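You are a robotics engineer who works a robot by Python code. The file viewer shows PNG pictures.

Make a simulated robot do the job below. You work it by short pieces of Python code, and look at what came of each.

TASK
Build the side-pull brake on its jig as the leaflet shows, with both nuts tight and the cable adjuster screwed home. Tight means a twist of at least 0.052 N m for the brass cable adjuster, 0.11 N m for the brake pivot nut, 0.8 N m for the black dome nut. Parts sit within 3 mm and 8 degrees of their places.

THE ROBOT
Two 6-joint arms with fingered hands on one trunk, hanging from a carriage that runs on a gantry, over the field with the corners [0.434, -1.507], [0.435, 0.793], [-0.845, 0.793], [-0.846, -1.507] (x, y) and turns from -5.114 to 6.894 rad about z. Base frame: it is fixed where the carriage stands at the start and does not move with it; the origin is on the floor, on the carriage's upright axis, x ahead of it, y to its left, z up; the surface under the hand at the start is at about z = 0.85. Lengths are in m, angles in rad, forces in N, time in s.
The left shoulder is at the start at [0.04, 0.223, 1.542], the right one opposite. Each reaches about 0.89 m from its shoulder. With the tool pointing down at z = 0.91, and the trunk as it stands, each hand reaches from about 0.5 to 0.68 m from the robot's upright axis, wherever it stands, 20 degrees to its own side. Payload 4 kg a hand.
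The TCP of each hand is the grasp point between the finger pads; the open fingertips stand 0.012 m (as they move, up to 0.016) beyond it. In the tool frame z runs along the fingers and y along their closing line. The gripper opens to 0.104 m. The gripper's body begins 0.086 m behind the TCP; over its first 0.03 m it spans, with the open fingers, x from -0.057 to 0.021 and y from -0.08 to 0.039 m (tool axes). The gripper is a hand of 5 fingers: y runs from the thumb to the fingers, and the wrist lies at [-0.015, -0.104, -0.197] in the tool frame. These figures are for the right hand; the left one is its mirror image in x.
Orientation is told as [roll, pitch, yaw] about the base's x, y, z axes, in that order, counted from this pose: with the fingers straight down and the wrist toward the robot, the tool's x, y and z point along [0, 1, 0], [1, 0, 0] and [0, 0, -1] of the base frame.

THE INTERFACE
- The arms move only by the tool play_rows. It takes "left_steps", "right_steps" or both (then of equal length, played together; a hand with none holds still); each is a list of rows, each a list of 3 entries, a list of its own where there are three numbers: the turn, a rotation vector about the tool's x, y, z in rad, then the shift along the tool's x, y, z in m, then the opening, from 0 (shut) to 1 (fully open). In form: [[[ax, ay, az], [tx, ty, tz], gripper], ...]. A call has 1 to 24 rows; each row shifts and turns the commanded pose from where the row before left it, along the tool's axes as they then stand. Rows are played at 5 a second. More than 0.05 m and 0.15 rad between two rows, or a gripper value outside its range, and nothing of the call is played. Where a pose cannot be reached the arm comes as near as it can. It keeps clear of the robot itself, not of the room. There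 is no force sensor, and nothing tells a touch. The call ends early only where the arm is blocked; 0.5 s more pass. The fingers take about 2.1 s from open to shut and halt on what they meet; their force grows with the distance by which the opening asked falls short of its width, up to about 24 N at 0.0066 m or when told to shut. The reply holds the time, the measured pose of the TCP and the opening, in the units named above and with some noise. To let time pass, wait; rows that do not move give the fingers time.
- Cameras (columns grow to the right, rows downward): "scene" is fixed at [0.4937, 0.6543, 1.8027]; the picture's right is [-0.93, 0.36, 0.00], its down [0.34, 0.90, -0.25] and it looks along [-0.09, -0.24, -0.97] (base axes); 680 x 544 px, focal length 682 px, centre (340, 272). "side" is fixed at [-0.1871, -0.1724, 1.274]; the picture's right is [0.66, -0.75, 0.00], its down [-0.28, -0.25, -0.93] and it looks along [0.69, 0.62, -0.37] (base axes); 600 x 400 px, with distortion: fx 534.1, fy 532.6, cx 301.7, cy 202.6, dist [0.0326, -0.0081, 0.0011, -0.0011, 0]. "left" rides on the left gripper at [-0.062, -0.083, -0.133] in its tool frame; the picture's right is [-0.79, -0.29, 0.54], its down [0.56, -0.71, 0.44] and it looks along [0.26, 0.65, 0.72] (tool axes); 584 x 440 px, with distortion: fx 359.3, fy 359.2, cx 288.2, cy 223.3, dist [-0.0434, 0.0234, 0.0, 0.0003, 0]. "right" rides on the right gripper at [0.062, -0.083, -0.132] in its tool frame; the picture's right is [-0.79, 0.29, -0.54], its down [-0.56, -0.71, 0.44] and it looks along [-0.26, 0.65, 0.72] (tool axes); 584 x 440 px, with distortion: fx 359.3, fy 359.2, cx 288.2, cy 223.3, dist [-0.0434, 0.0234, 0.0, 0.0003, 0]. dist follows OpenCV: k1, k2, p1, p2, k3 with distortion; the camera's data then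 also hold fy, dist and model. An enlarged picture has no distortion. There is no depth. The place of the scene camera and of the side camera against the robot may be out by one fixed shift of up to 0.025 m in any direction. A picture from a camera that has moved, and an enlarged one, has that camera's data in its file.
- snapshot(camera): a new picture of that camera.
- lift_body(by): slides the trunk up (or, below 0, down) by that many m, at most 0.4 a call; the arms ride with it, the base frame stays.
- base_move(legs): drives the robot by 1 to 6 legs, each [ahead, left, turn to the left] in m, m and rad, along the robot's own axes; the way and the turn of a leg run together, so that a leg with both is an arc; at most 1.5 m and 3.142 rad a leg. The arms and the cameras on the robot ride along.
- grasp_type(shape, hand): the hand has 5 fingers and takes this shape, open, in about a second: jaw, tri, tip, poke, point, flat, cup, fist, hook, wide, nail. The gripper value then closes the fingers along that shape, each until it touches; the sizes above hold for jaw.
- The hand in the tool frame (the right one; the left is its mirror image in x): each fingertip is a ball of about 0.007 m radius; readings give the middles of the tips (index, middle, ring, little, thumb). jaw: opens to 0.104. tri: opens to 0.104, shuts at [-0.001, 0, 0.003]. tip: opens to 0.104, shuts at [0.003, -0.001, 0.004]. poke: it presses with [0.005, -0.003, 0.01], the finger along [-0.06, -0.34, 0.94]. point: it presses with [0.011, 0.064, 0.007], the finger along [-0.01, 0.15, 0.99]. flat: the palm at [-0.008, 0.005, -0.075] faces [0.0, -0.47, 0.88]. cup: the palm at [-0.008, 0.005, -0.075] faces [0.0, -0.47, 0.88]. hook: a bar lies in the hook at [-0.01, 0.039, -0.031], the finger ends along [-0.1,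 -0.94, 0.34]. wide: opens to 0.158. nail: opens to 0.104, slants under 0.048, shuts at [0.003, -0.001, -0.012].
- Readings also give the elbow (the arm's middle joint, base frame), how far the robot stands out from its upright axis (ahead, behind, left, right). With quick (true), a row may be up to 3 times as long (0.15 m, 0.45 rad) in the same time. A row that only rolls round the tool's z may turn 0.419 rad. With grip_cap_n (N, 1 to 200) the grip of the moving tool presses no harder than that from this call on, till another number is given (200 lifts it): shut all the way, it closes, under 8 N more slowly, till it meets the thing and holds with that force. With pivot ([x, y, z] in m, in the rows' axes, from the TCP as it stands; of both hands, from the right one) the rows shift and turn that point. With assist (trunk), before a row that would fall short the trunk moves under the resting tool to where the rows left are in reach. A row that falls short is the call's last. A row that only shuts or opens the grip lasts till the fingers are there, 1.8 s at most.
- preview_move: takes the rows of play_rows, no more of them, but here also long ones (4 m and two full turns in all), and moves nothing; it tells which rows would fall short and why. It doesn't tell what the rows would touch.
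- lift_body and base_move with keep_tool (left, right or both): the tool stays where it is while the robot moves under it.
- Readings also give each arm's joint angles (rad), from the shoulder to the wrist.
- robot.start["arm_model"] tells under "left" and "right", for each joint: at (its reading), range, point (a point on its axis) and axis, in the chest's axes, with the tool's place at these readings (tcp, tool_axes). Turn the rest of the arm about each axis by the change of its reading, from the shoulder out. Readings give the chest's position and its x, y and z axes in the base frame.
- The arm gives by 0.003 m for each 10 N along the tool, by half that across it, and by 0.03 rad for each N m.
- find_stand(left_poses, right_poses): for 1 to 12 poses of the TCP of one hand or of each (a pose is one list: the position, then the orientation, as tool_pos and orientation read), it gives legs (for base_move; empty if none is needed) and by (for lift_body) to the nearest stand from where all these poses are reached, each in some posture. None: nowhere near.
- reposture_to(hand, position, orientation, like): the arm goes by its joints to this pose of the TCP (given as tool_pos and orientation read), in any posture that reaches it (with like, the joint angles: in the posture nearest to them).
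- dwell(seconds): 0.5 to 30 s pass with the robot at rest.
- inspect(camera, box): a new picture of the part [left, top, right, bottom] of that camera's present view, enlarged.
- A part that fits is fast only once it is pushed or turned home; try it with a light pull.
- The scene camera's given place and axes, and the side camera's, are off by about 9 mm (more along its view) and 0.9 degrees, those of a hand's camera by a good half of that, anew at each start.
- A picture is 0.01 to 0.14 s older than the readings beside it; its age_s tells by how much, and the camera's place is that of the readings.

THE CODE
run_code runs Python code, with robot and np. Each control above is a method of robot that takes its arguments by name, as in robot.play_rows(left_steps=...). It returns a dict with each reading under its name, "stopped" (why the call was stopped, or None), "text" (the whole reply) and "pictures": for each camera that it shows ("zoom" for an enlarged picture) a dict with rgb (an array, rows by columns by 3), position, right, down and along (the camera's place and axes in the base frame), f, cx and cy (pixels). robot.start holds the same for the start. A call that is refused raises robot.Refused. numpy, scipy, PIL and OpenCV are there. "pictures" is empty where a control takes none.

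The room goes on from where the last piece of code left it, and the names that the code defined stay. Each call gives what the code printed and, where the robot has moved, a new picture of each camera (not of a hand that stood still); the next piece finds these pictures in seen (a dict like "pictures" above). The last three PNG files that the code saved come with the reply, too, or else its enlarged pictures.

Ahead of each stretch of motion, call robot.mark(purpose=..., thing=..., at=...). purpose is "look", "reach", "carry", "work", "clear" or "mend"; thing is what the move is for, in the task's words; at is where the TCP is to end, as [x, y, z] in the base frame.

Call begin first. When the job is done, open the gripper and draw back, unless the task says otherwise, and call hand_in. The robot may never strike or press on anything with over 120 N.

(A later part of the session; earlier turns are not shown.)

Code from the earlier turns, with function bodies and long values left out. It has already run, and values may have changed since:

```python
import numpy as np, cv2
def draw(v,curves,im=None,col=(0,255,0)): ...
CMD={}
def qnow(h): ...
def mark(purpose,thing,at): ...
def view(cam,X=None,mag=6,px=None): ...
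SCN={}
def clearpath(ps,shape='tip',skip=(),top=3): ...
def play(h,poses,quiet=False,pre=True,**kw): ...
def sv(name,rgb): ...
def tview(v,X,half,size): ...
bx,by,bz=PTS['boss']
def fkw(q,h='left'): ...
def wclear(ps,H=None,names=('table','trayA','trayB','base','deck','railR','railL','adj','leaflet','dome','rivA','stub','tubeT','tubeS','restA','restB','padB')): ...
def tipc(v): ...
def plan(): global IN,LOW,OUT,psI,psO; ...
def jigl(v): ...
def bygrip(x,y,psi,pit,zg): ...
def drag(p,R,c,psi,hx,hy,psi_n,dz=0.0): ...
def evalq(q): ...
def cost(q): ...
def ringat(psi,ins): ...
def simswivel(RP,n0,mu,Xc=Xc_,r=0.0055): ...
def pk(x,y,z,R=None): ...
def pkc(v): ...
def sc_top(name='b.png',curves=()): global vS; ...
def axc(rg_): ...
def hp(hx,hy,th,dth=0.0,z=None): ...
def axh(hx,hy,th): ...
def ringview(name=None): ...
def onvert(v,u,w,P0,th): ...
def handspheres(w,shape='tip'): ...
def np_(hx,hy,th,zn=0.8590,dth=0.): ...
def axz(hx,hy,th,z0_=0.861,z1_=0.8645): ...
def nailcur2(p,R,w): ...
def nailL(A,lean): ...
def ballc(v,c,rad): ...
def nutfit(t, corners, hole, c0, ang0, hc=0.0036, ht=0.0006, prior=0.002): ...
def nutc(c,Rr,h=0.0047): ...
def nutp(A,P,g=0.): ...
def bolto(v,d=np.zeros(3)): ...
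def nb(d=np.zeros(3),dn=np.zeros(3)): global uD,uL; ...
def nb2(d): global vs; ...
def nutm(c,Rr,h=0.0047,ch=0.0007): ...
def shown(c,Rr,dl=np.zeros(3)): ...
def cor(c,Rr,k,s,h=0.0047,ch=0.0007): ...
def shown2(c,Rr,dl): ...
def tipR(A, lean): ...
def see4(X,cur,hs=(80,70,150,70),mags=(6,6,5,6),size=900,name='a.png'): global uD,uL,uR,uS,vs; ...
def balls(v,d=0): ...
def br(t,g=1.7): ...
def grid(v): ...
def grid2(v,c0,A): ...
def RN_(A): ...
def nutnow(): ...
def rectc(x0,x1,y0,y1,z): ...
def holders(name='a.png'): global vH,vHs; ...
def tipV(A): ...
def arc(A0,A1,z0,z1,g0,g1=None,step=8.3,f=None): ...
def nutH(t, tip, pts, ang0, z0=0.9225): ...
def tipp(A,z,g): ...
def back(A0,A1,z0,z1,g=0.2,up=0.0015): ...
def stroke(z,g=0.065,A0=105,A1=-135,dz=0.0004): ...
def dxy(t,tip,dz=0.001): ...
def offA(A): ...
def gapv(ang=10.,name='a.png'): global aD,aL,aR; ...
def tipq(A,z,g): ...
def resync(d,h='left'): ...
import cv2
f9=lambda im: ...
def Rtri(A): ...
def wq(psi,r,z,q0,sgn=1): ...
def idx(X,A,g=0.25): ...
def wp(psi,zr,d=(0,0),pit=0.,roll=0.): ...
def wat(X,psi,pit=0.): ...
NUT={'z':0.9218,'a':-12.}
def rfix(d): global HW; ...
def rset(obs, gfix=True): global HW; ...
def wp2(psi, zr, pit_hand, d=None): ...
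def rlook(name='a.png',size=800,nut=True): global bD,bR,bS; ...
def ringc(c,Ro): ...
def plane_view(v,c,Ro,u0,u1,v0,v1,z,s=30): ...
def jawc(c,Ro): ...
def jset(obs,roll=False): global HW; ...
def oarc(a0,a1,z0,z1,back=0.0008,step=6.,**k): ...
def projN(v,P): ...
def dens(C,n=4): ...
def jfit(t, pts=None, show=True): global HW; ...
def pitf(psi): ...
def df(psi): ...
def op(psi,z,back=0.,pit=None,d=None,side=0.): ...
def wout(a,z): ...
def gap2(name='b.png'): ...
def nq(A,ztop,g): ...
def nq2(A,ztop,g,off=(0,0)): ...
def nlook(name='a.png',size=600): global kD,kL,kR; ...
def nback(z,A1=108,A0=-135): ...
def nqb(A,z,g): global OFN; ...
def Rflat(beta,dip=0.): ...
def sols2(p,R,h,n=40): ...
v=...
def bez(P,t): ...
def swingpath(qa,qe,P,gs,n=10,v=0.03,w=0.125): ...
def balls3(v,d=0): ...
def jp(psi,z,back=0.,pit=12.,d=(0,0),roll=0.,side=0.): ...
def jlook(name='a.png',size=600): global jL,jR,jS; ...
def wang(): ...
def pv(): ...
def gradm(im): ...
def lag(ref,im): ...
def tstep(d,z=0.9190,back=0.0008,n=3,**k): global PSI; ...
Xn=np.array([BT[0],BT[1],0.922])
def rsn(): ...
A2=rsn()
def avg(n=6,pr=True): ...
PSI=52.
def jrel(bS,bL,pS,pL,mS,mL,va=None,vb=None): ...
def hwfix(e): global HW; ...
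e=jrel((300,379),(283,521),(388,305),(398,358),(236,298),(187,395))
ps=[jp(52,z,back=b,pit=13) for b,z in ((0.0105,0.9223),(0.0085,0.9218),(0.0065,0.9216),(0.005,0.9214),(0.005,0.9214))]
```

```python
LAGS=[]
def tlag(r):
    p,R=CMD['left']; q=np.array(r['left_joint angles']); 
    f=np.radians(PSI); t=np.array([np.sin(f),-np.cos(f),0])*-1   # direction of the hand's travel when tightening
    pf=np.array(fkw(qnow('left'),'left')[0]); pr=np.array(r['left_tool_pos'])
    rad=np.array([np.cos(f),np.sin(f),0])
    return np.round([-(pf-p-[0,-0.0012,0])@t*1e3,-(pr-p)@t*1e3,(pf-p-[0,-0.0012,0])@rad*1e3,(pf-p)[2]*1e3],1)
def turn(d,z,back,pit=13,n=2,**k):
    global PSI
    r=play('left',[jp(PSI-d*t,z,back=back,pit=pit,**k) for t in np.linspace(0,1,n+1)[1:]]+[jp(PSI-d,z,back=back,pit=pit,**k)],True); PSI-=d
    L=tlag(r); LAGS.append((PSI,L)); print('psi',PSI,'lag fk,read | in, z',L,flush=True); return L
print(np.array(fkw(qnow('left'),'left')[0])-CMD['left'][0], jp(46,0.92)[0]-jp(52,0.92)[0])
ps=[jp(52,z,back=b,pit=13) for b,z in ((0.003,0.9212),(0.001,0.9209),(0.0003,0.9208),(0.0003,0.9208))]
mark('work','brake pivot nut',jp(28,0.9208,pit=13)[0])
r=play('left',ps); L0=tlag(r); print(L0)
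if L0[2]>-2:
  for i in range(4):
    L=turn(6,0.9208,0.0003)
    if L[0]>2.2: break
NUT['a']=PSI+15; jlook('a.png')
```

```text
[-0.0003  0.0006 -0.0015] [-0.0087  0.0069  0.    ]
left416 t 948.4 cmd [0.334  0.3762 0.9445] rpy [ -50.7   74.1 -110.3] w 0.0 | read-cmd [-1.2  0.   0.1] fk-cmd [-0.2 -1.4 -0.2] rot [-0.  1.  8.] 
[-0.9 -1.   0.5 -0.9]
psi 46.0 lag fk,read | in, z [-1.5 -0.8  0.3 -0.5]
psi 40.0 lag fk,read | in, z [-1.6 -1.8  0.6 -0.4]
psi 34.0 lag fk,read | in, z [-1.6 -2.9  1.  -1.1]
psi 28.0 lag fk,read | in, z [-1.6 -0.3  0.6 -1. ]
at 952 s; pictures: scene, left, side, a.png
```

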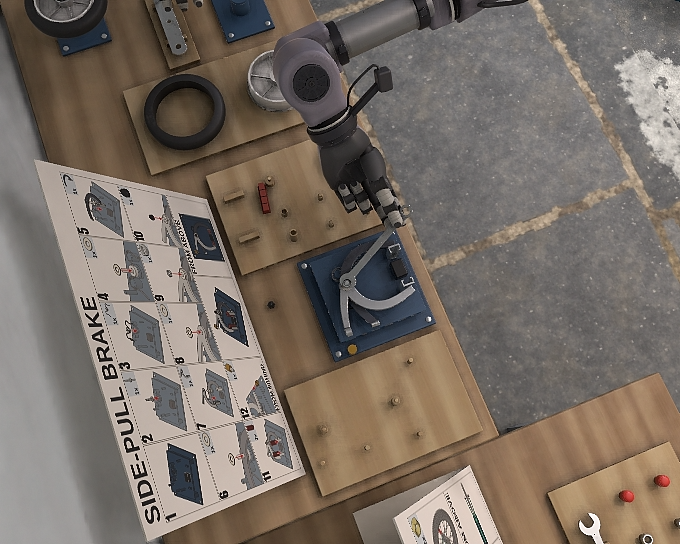

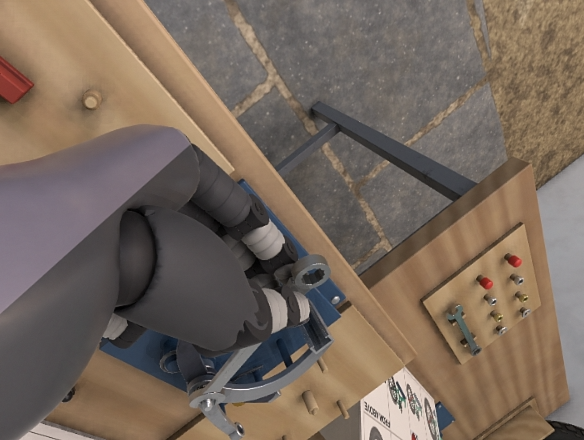

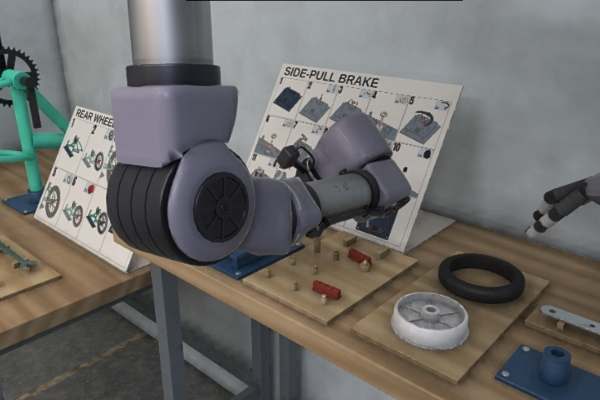

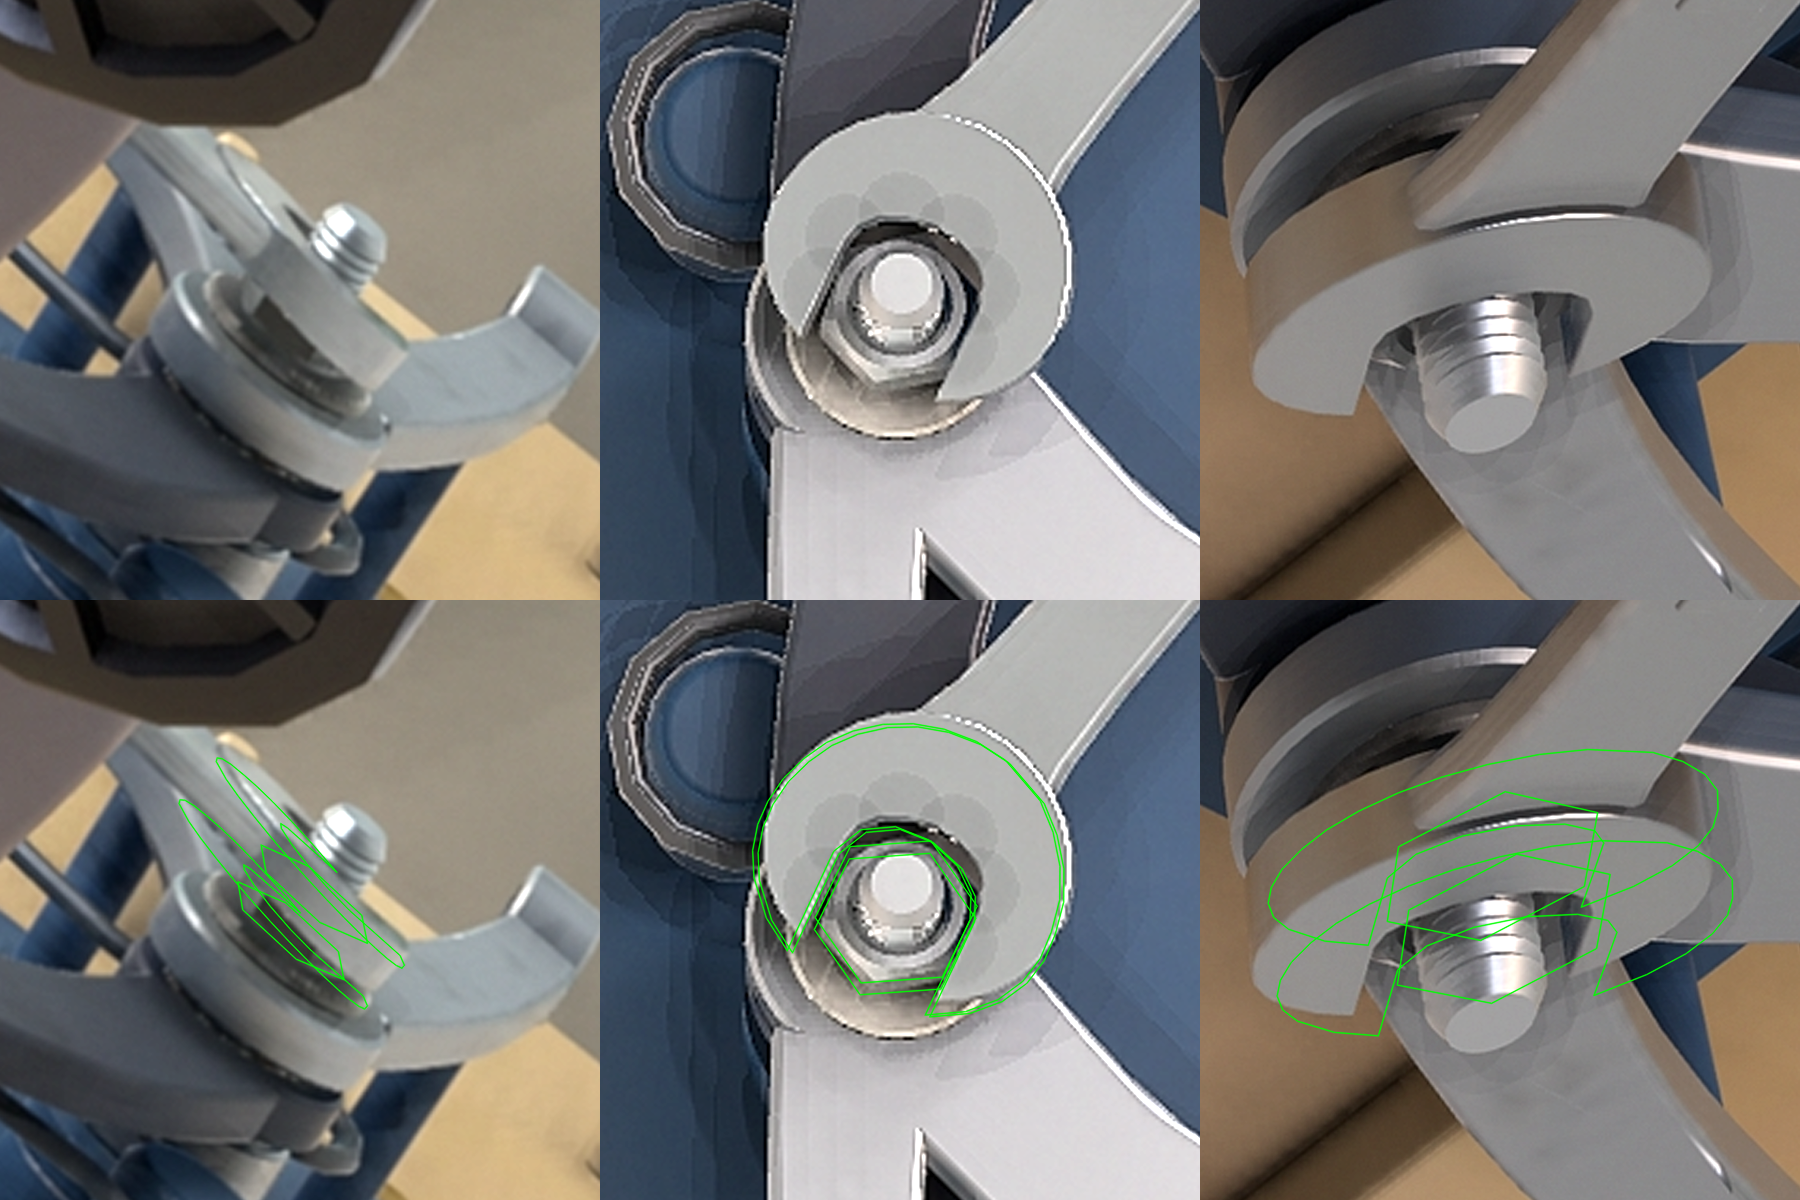

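```python
print(clearpath([jp(a,0.9202,back=0.0,pit=13.5) for a in range(28,-76,-4)],'tri',skip=('wrench','ring')))
mark('work','brake pivot nut',jp(-20,0.9202,pit=13.5)[0])
for i in range(8):
    base=np.median([l[1][0] for l in LAGS[-3:]])
    L=turn(6,0.9202,0.0,pit=13.5)
    if L[0]>base+1.3: break
NUT['a']=PSI+15; jlook('a.png')
```

```text
[(6.7, 'middle', 'hD', 3), (6.8, 'middle', 'hL', 13), (9.5, 'middle', 'lt7', 16)]
psi 22.0 lag fk,read | in, z [-1.1 -0.6  0.2 -1.2]
psi 16.0 lag fk,read | in, z [-1.1 -0.4  0.6 -1.5]
psi 10.0 lag fk,read | in, z [-1.7 -0.9  0.4 -1.3]
psi 4.0 lag fk,read | in, z [-1.1 -1.4  0.1 -1.6]
psi -2.0 lag fk,read | in, z [-1.8 -0.9 -0.3 -1.9]
psi -8.0 lag fk,read | in, z [-1.4 -0.9 -0.7 -2.3]
psi -14.0 lag fk,read | in, z [-2.6 -1.7 -0.6 -2.2]
psi -20.0 lag fk,read | in, z [-1.9 -0.8 -0.6 -1.5]
at 959 s; pictures: scene, left, side, a.png
```

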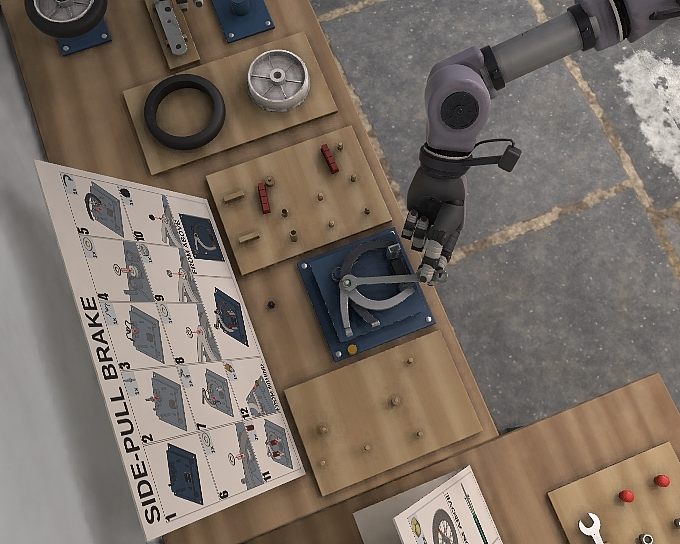

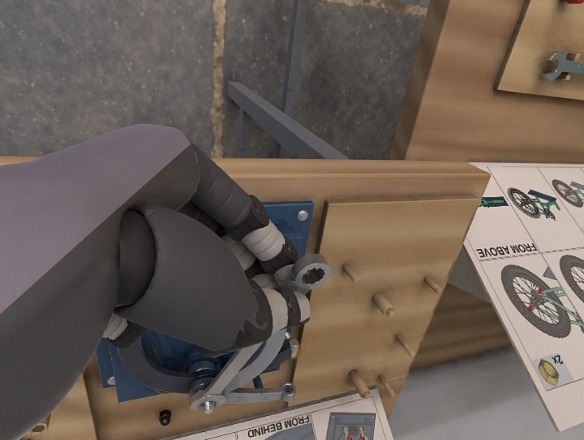

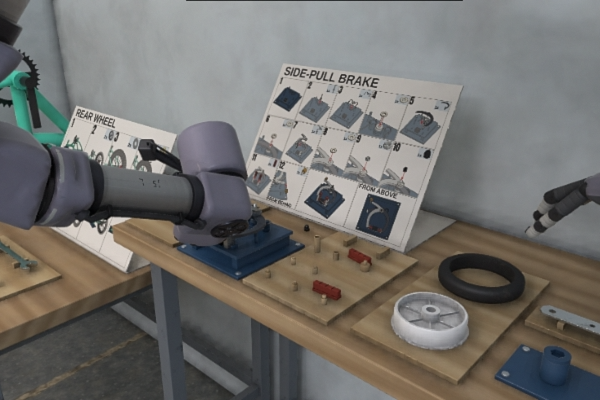

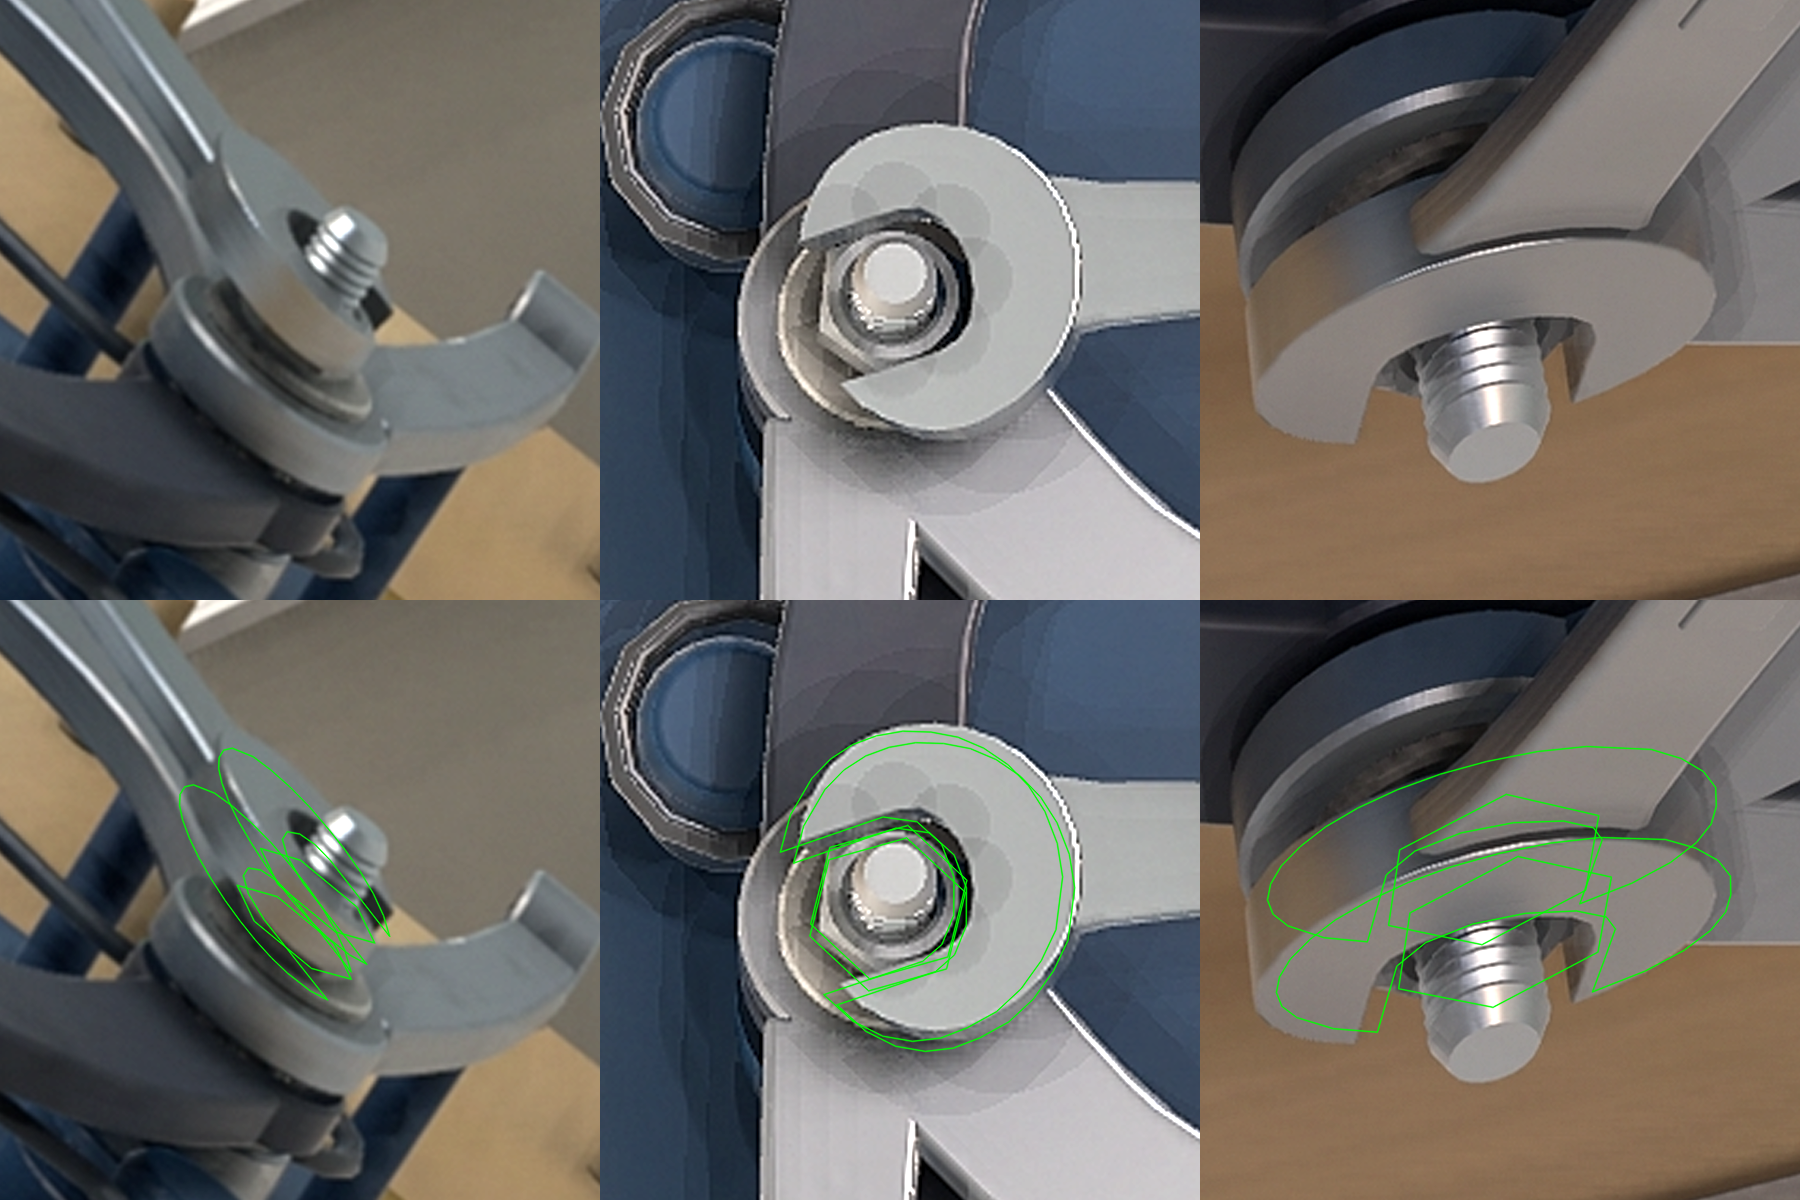

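```python
holders('b.png')
v=view('scene',np.array([0.37,by,0.90]),4); sv('c.png',br(v['rgb'],1.4))
v=view('right',np.array([0.37,by,0.89]),3); sv('d.png',br(v['rgb'],1.4))
```

```text
Traceback (most recent call last):
  File "code543", line 2, in <module>
    v=view('scene',np.array([0.37,by,0.90]),4); sv('c.png',br(v['rgb'],1.4))
                                                           ~~^^^^^^^^^^^^^^
  File "code415", line 12, in br
    t=dict(t); t['rgb']=np.clip(t['rgb']*g,0,255).astype(np.uint8); return t
ValueError: dictionary update sequence element #0 has length 680; 2 is required
at 959 s; pictures: b.png
```

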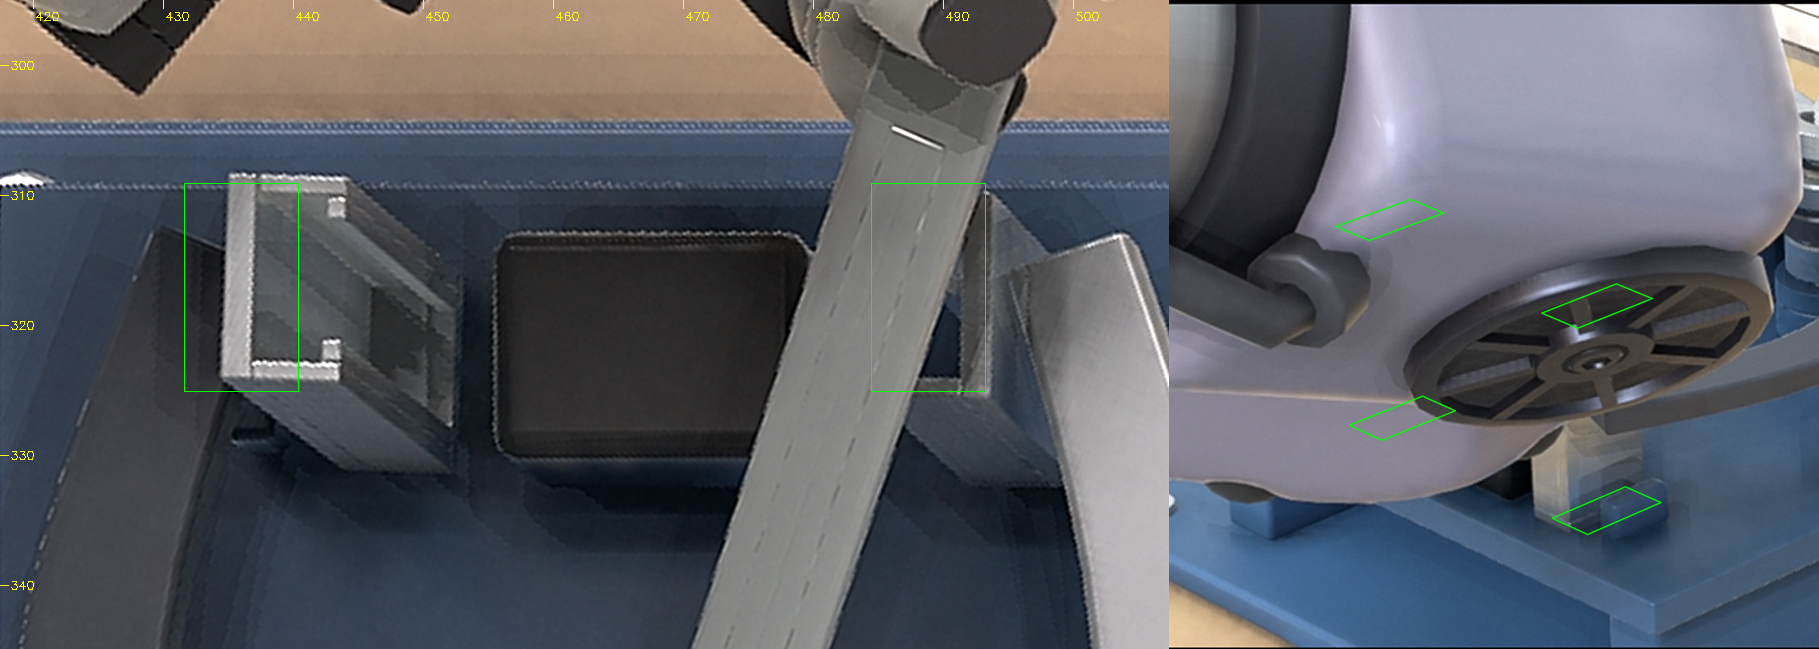

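```python
mark('work','brake pivot nut',jp(-74,0.9202,pit=13.5)[0])
for i in range(9):
    base=np.median([l[1][0] for l in LAGS[-3:]])
    L=turn(6,0.9202,-0.0004,pit=13.5)
    if L[0]>base+1.3: break
NUT['a']=PSI+15; jlook('a.png'); holders('b.png'); print(qnow('left'))
```

```text
psi -26.0 lag fk,read | in, z [-1.3 -0.2 -0.9 -2. ]
psi -32.0 lag fk,read | in, z [-2.1 -1.7 -1.3 -1.9]
psi -38.0 lag fk,read | in, z [-0.6 -0.2 -2.2 -2.8]
psi -44.0 lag fk,read | in, z [-1.6 -0.5 -1.5 -1.4]
psi -50.0 lag fk,read | in, z [-0.4  0.2 -2.3 -2.7]
psi -56.0 lag fk,read | in, z [-0.7 -0.1 -2.6 -2.1]
psi -62.0 lag fk,read | in, z [-0.9 -1.5 -2.3 -2.7]
psi -68.0 lag fk,read | in, z [-0.7  1.5 -2.3 -2.8]
psi -74.0 lag fk,read | in, z [-0.1  1.4 -2.9 -2.6]
[-0.916  1.168  1.487 -2.061 -0.147 -0.162]
at 967 s; pictures: scene, left, side, a.png, b.png
```

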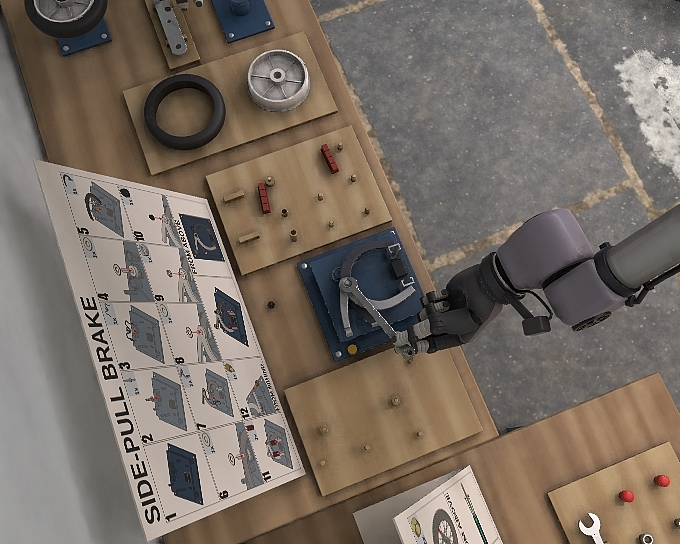

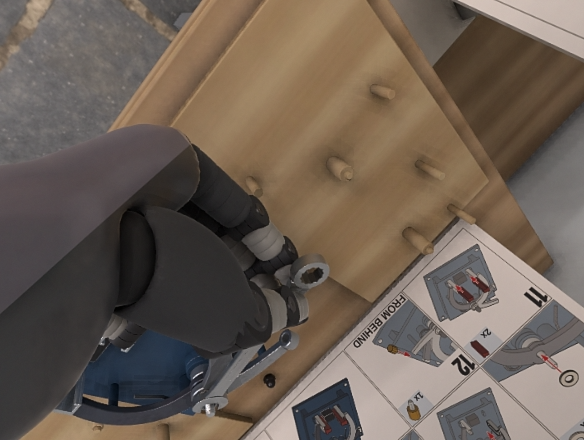

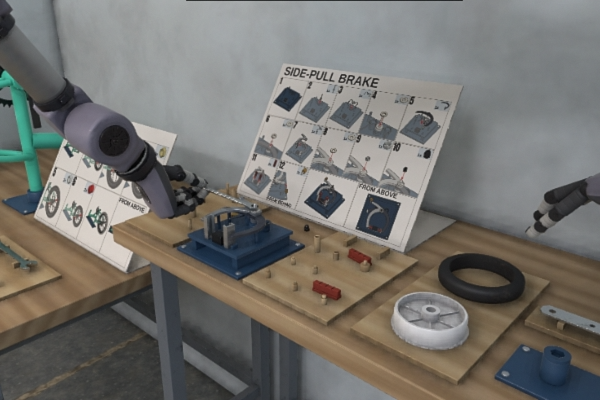

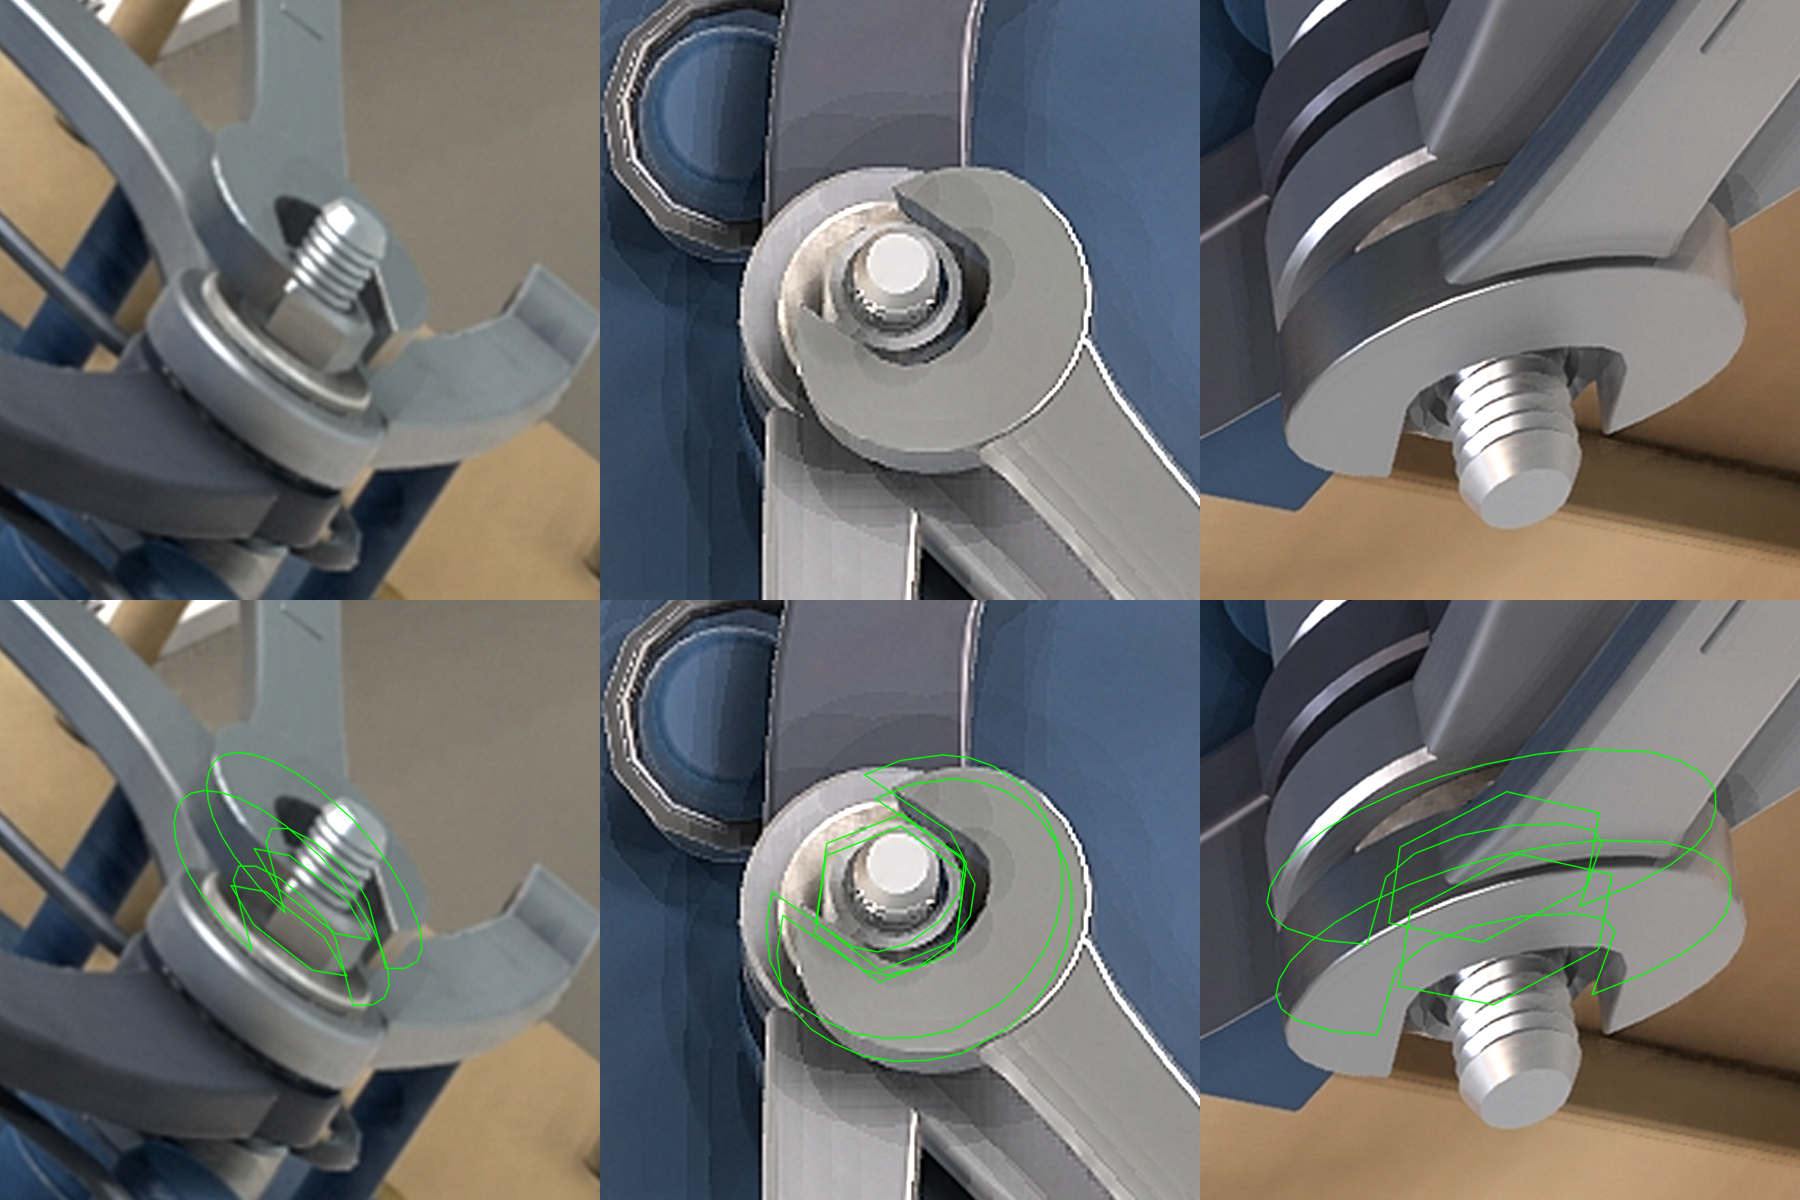

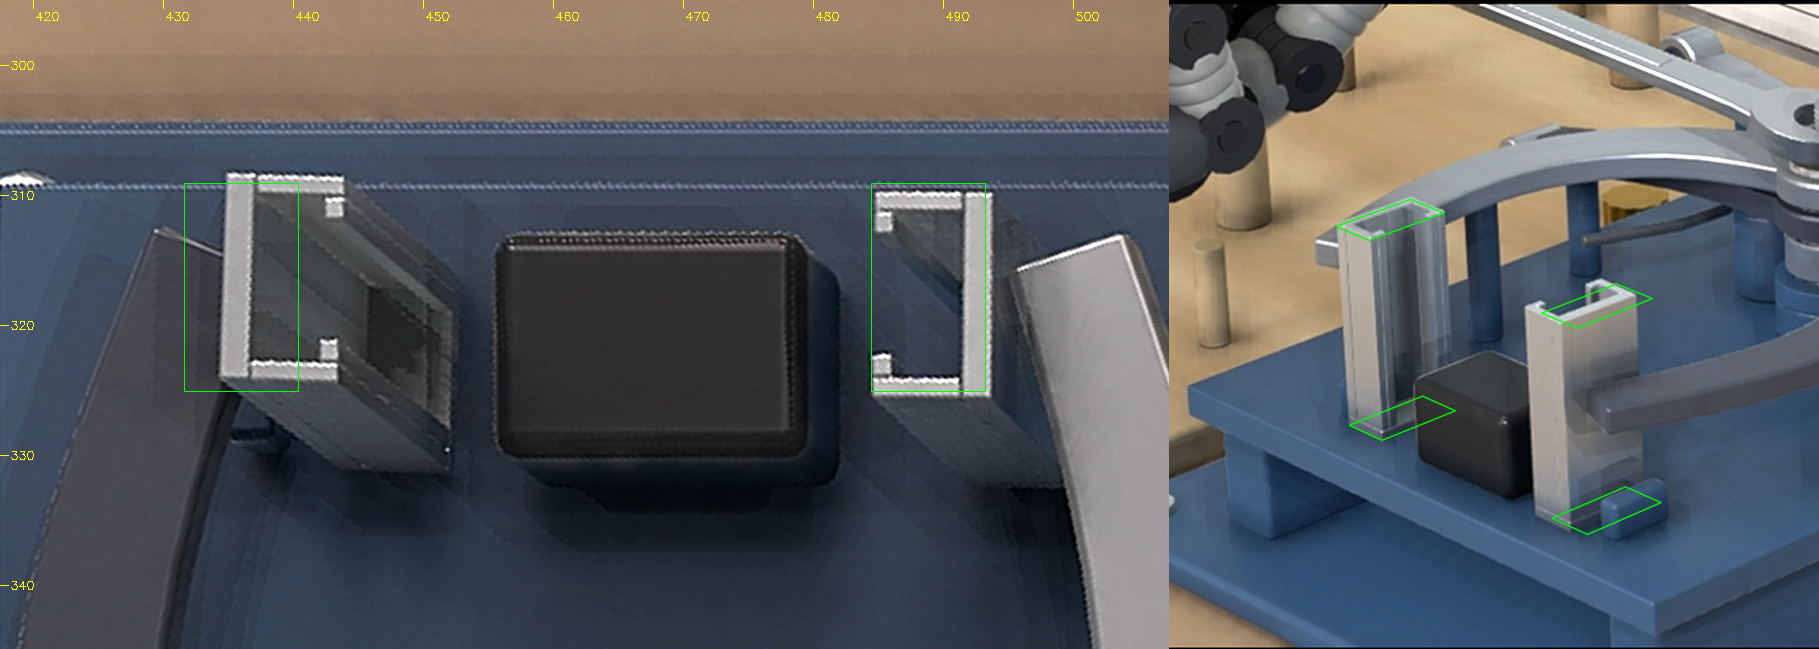

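```python
A4=rsn()
def big(t,x0=180,y0=160,w=280,s=3): return cv2.resize(np.clip(t['rgb'][y0:y0+w+40,x0:x0+w]*1.6,0,255).astype(np.uint8),None,fx=s,fy=s,interpolation=cv2.INTER_CUBIC)
sv('a.png',np.hstack([big(A2),big(A4)]))
v=view('scene',Xn,6); t=tview(v,Xn,55,800); v2=view('side',Xn,6); t2=tview(v2,Xn,70,800)
sv('b.png',np.hstack([draw(br(t,1.3),[]),draw(br(t2,1.4),[])]))
```

```text
at 967 s; pictures: a.png, b.png
```

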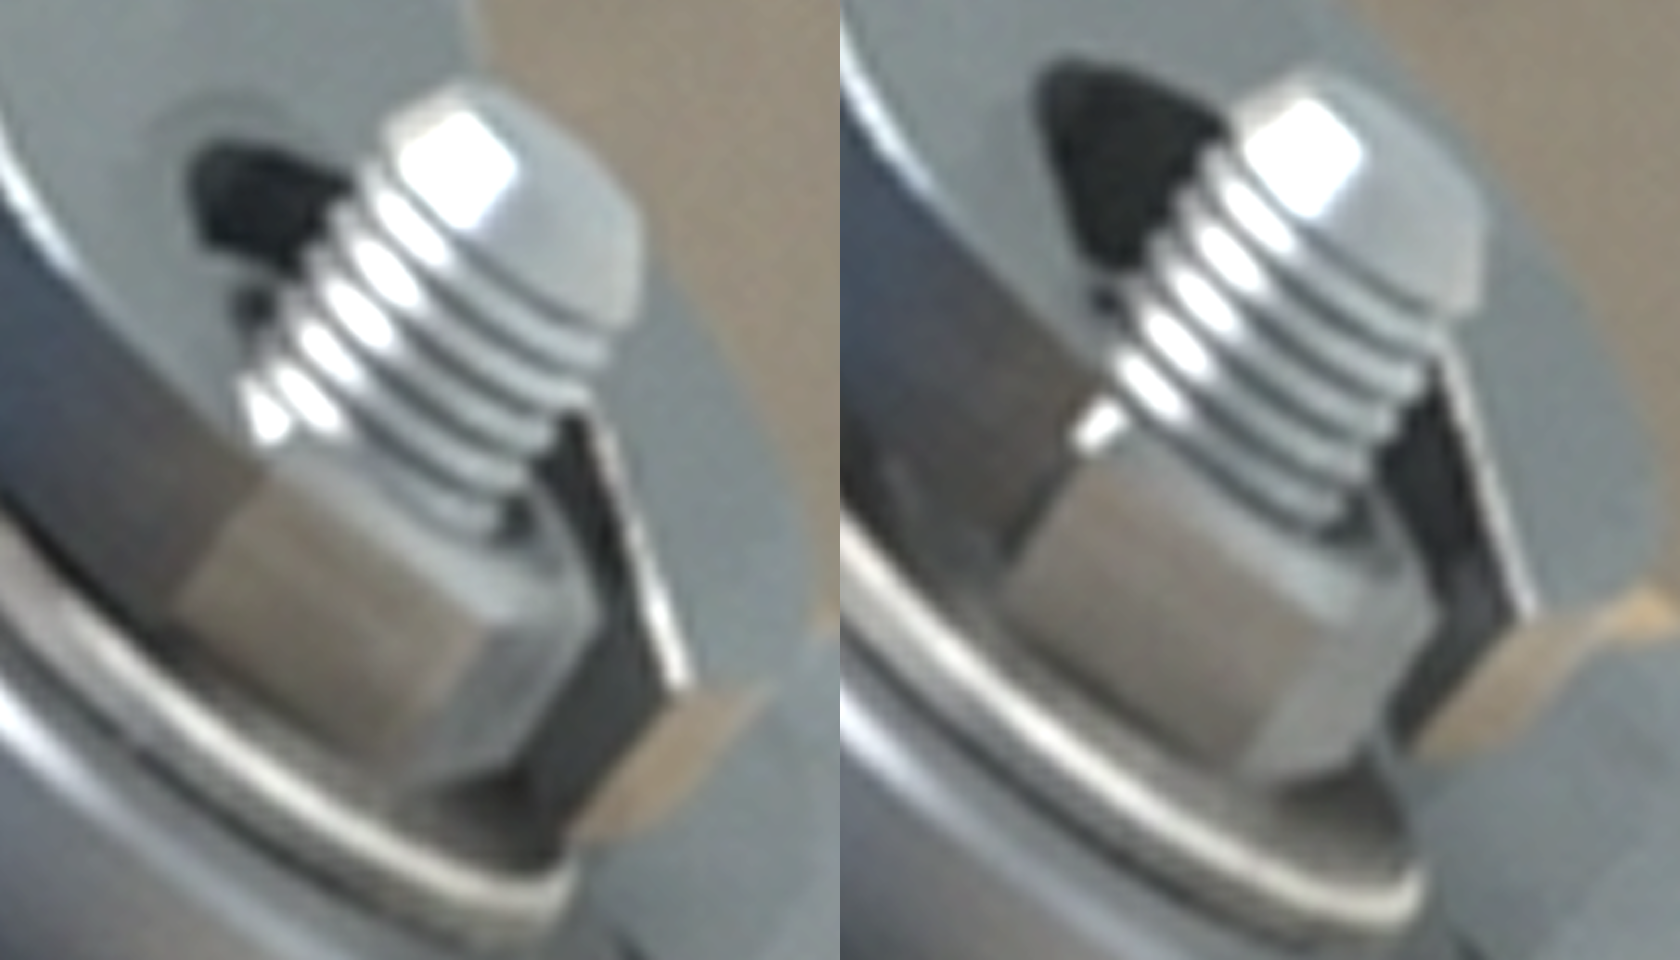

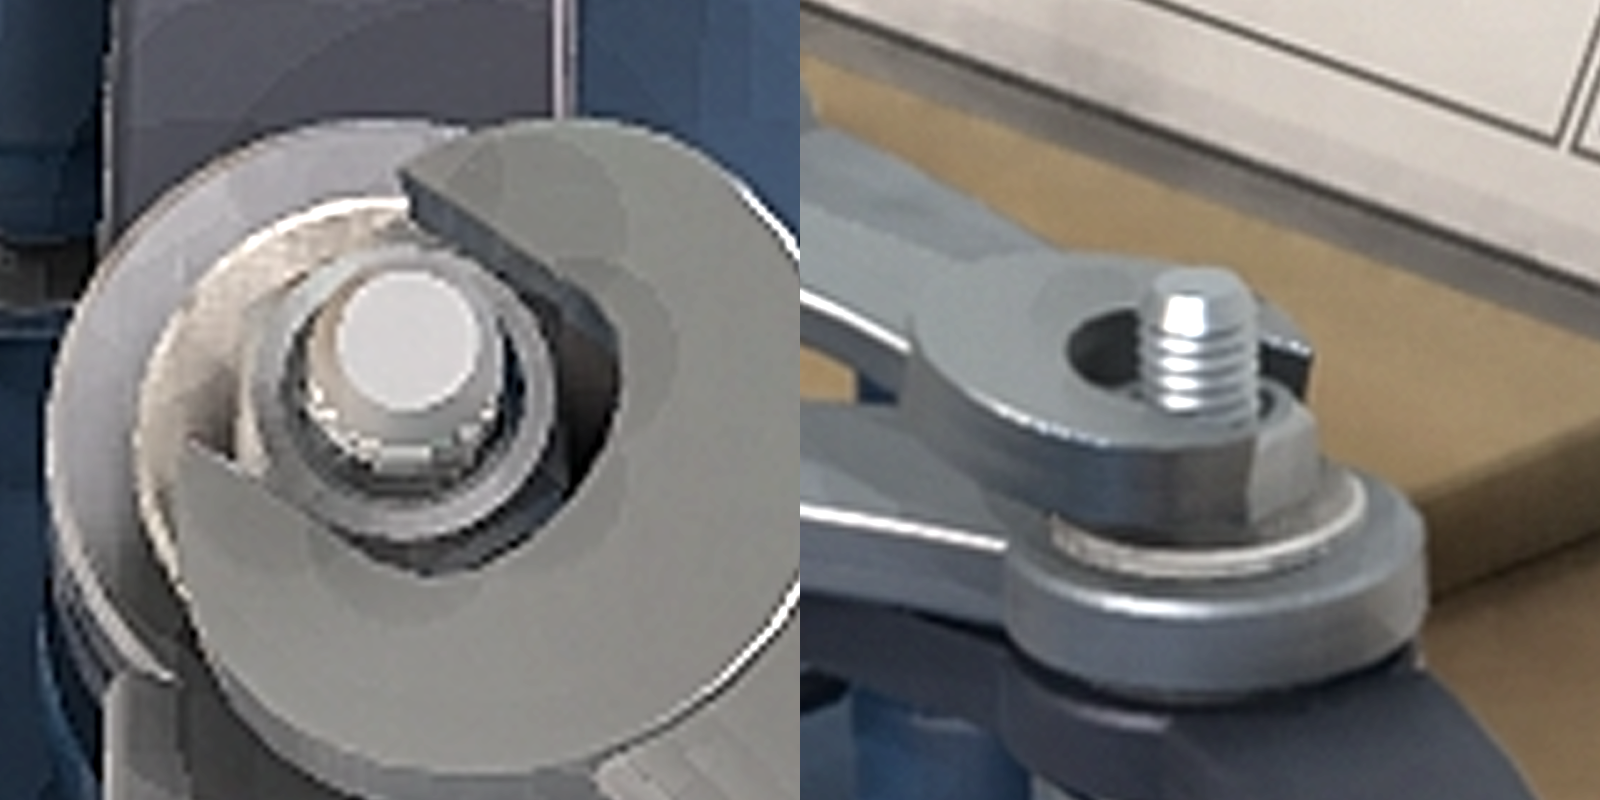

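```python
Xs=np.array([bx,by,0.908])
v=view('side',Xs,6); t=tview(v,Xs,130,900); v2=view('right',Xs,6); t2=tview(v2,Xs,130,900)
zs=[0.8985,0.90,0.9015,0.9075,0.9095,0.9155,0.917,0.9218,0.9279]
sv('a.png',np.hstack([draw(br(t,1.5),[]),draw(br(t2,1.6),[])]))
```

```text
at 967 s; pictures: a.png
```

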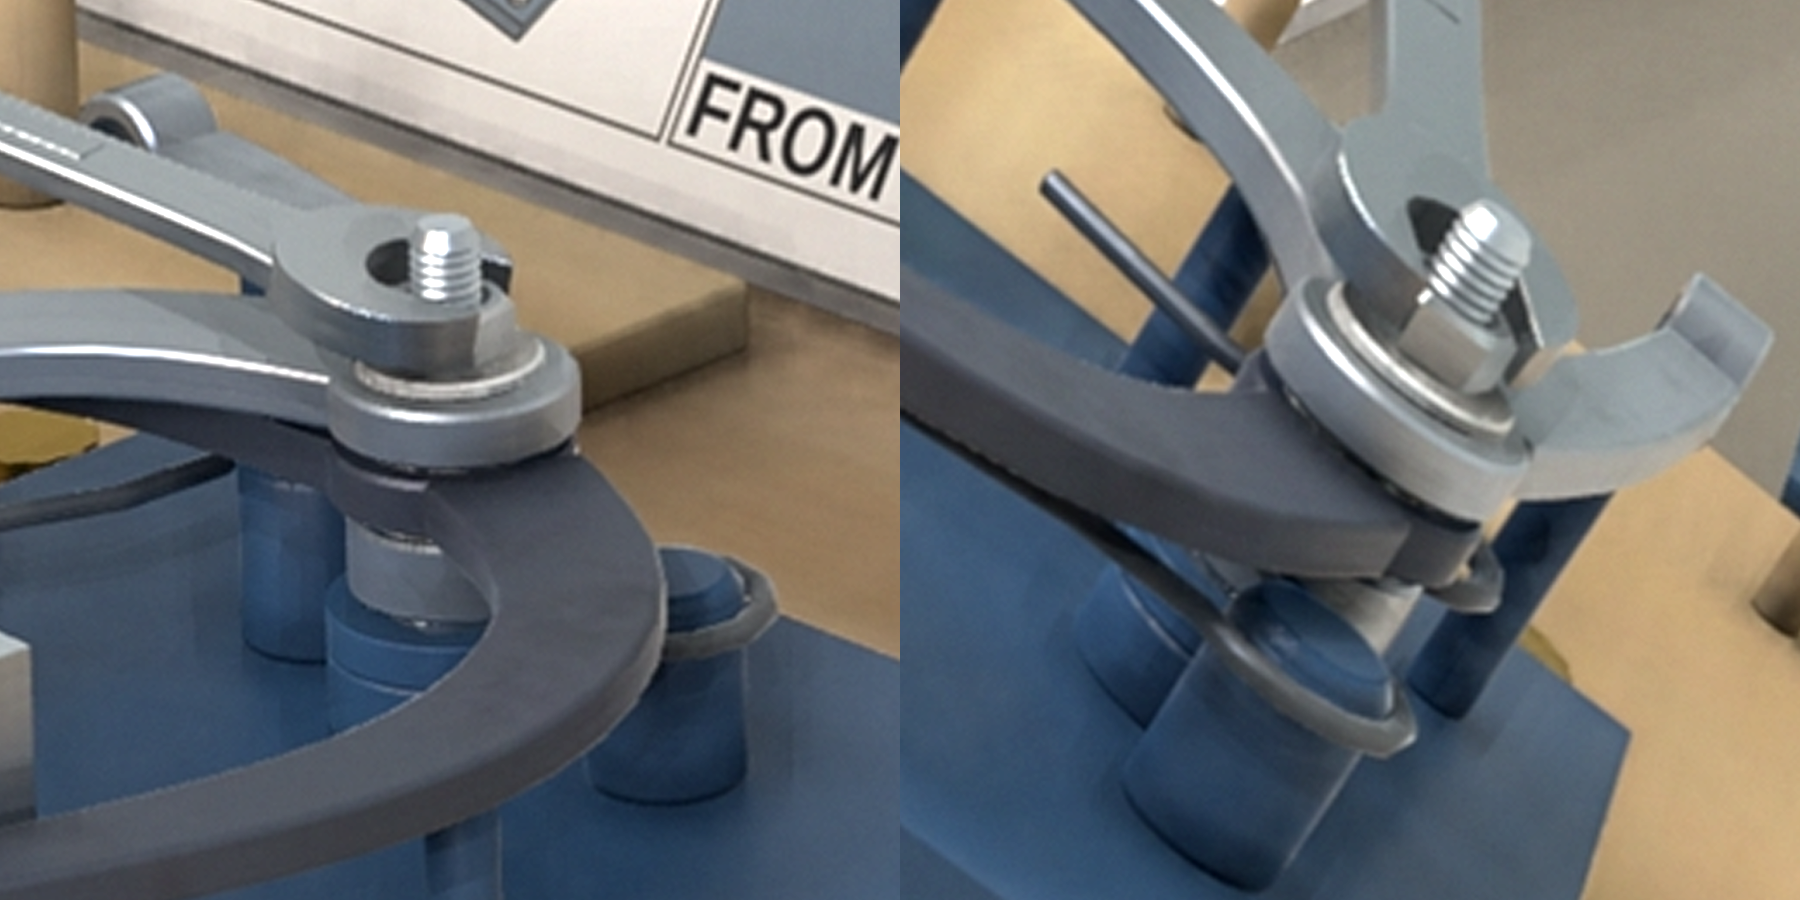

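```python
def swingback(to,zoff=0.0,b0=0.0,z=0.9202,zend=0.9222,bend=0.0115,pit=13.5):
    global PSI
    ps=[jp(PSI+min(1,b/0.004)*2,z+dz+zoff,back=b0+b,pit=pit) for b,dz in ((0.003,0.001),(0.007,0.0022),(0.011,0.003),(0.0135,0.0035))]
    a0=PSI+2; n=int(abs(to-a0)/6)+2; tt=np.linspace(0,1,n+1)[1:]; tt=tt*tt*(3-2*tt)*0.5+0.5*tt
    k=lambda t:max(0,(t-0.75)/0.25)
    ps+=[jp(a0+(to-a0)*t,(z+0.0035+zoff*(1-t))*(1-k(t))+zend*k(t),back=0.0135+(bend-0.0135)*k(t),pit=pit) for t in tt]
    ps+=[ps[-1]]
    print(wclear(ps,names=[n for n in SCN if n not in('wrench','ring')])[:3], clearpath(ps,'tri',skip=('wrench','ring')))
    r=play('left',ps); PSI=float(to); return r
mark('work','brake pivot nut',jp(47,0.9222,back=0.0115)[0])
swingback(47,zoff=0.001,b0=-0.0004); NUT['a']=62.; jlook('a.png')
```

```text
[(2.6, 'bolt', 0), (2.9, 'hub', 0), (3.5, 'lt0', 9)] [(17.7, 'middle', 'hL', 12), (17.9, 'middle', 'hD', 17), (20.0, 'middle', 'lt7', 11)]
left439 t 973.4 cmd [0.3215 0.3721 0.9468] rpy [ -50.6   73.7 -115.5] w 0.0 | read-cmd [-0.9  1.  -4.1] fk-cmd [-0.8 -0.8 -2. ] rot [ 1. -1.  3.]
at 973 s; pictures: scene, left, side, a.png
```

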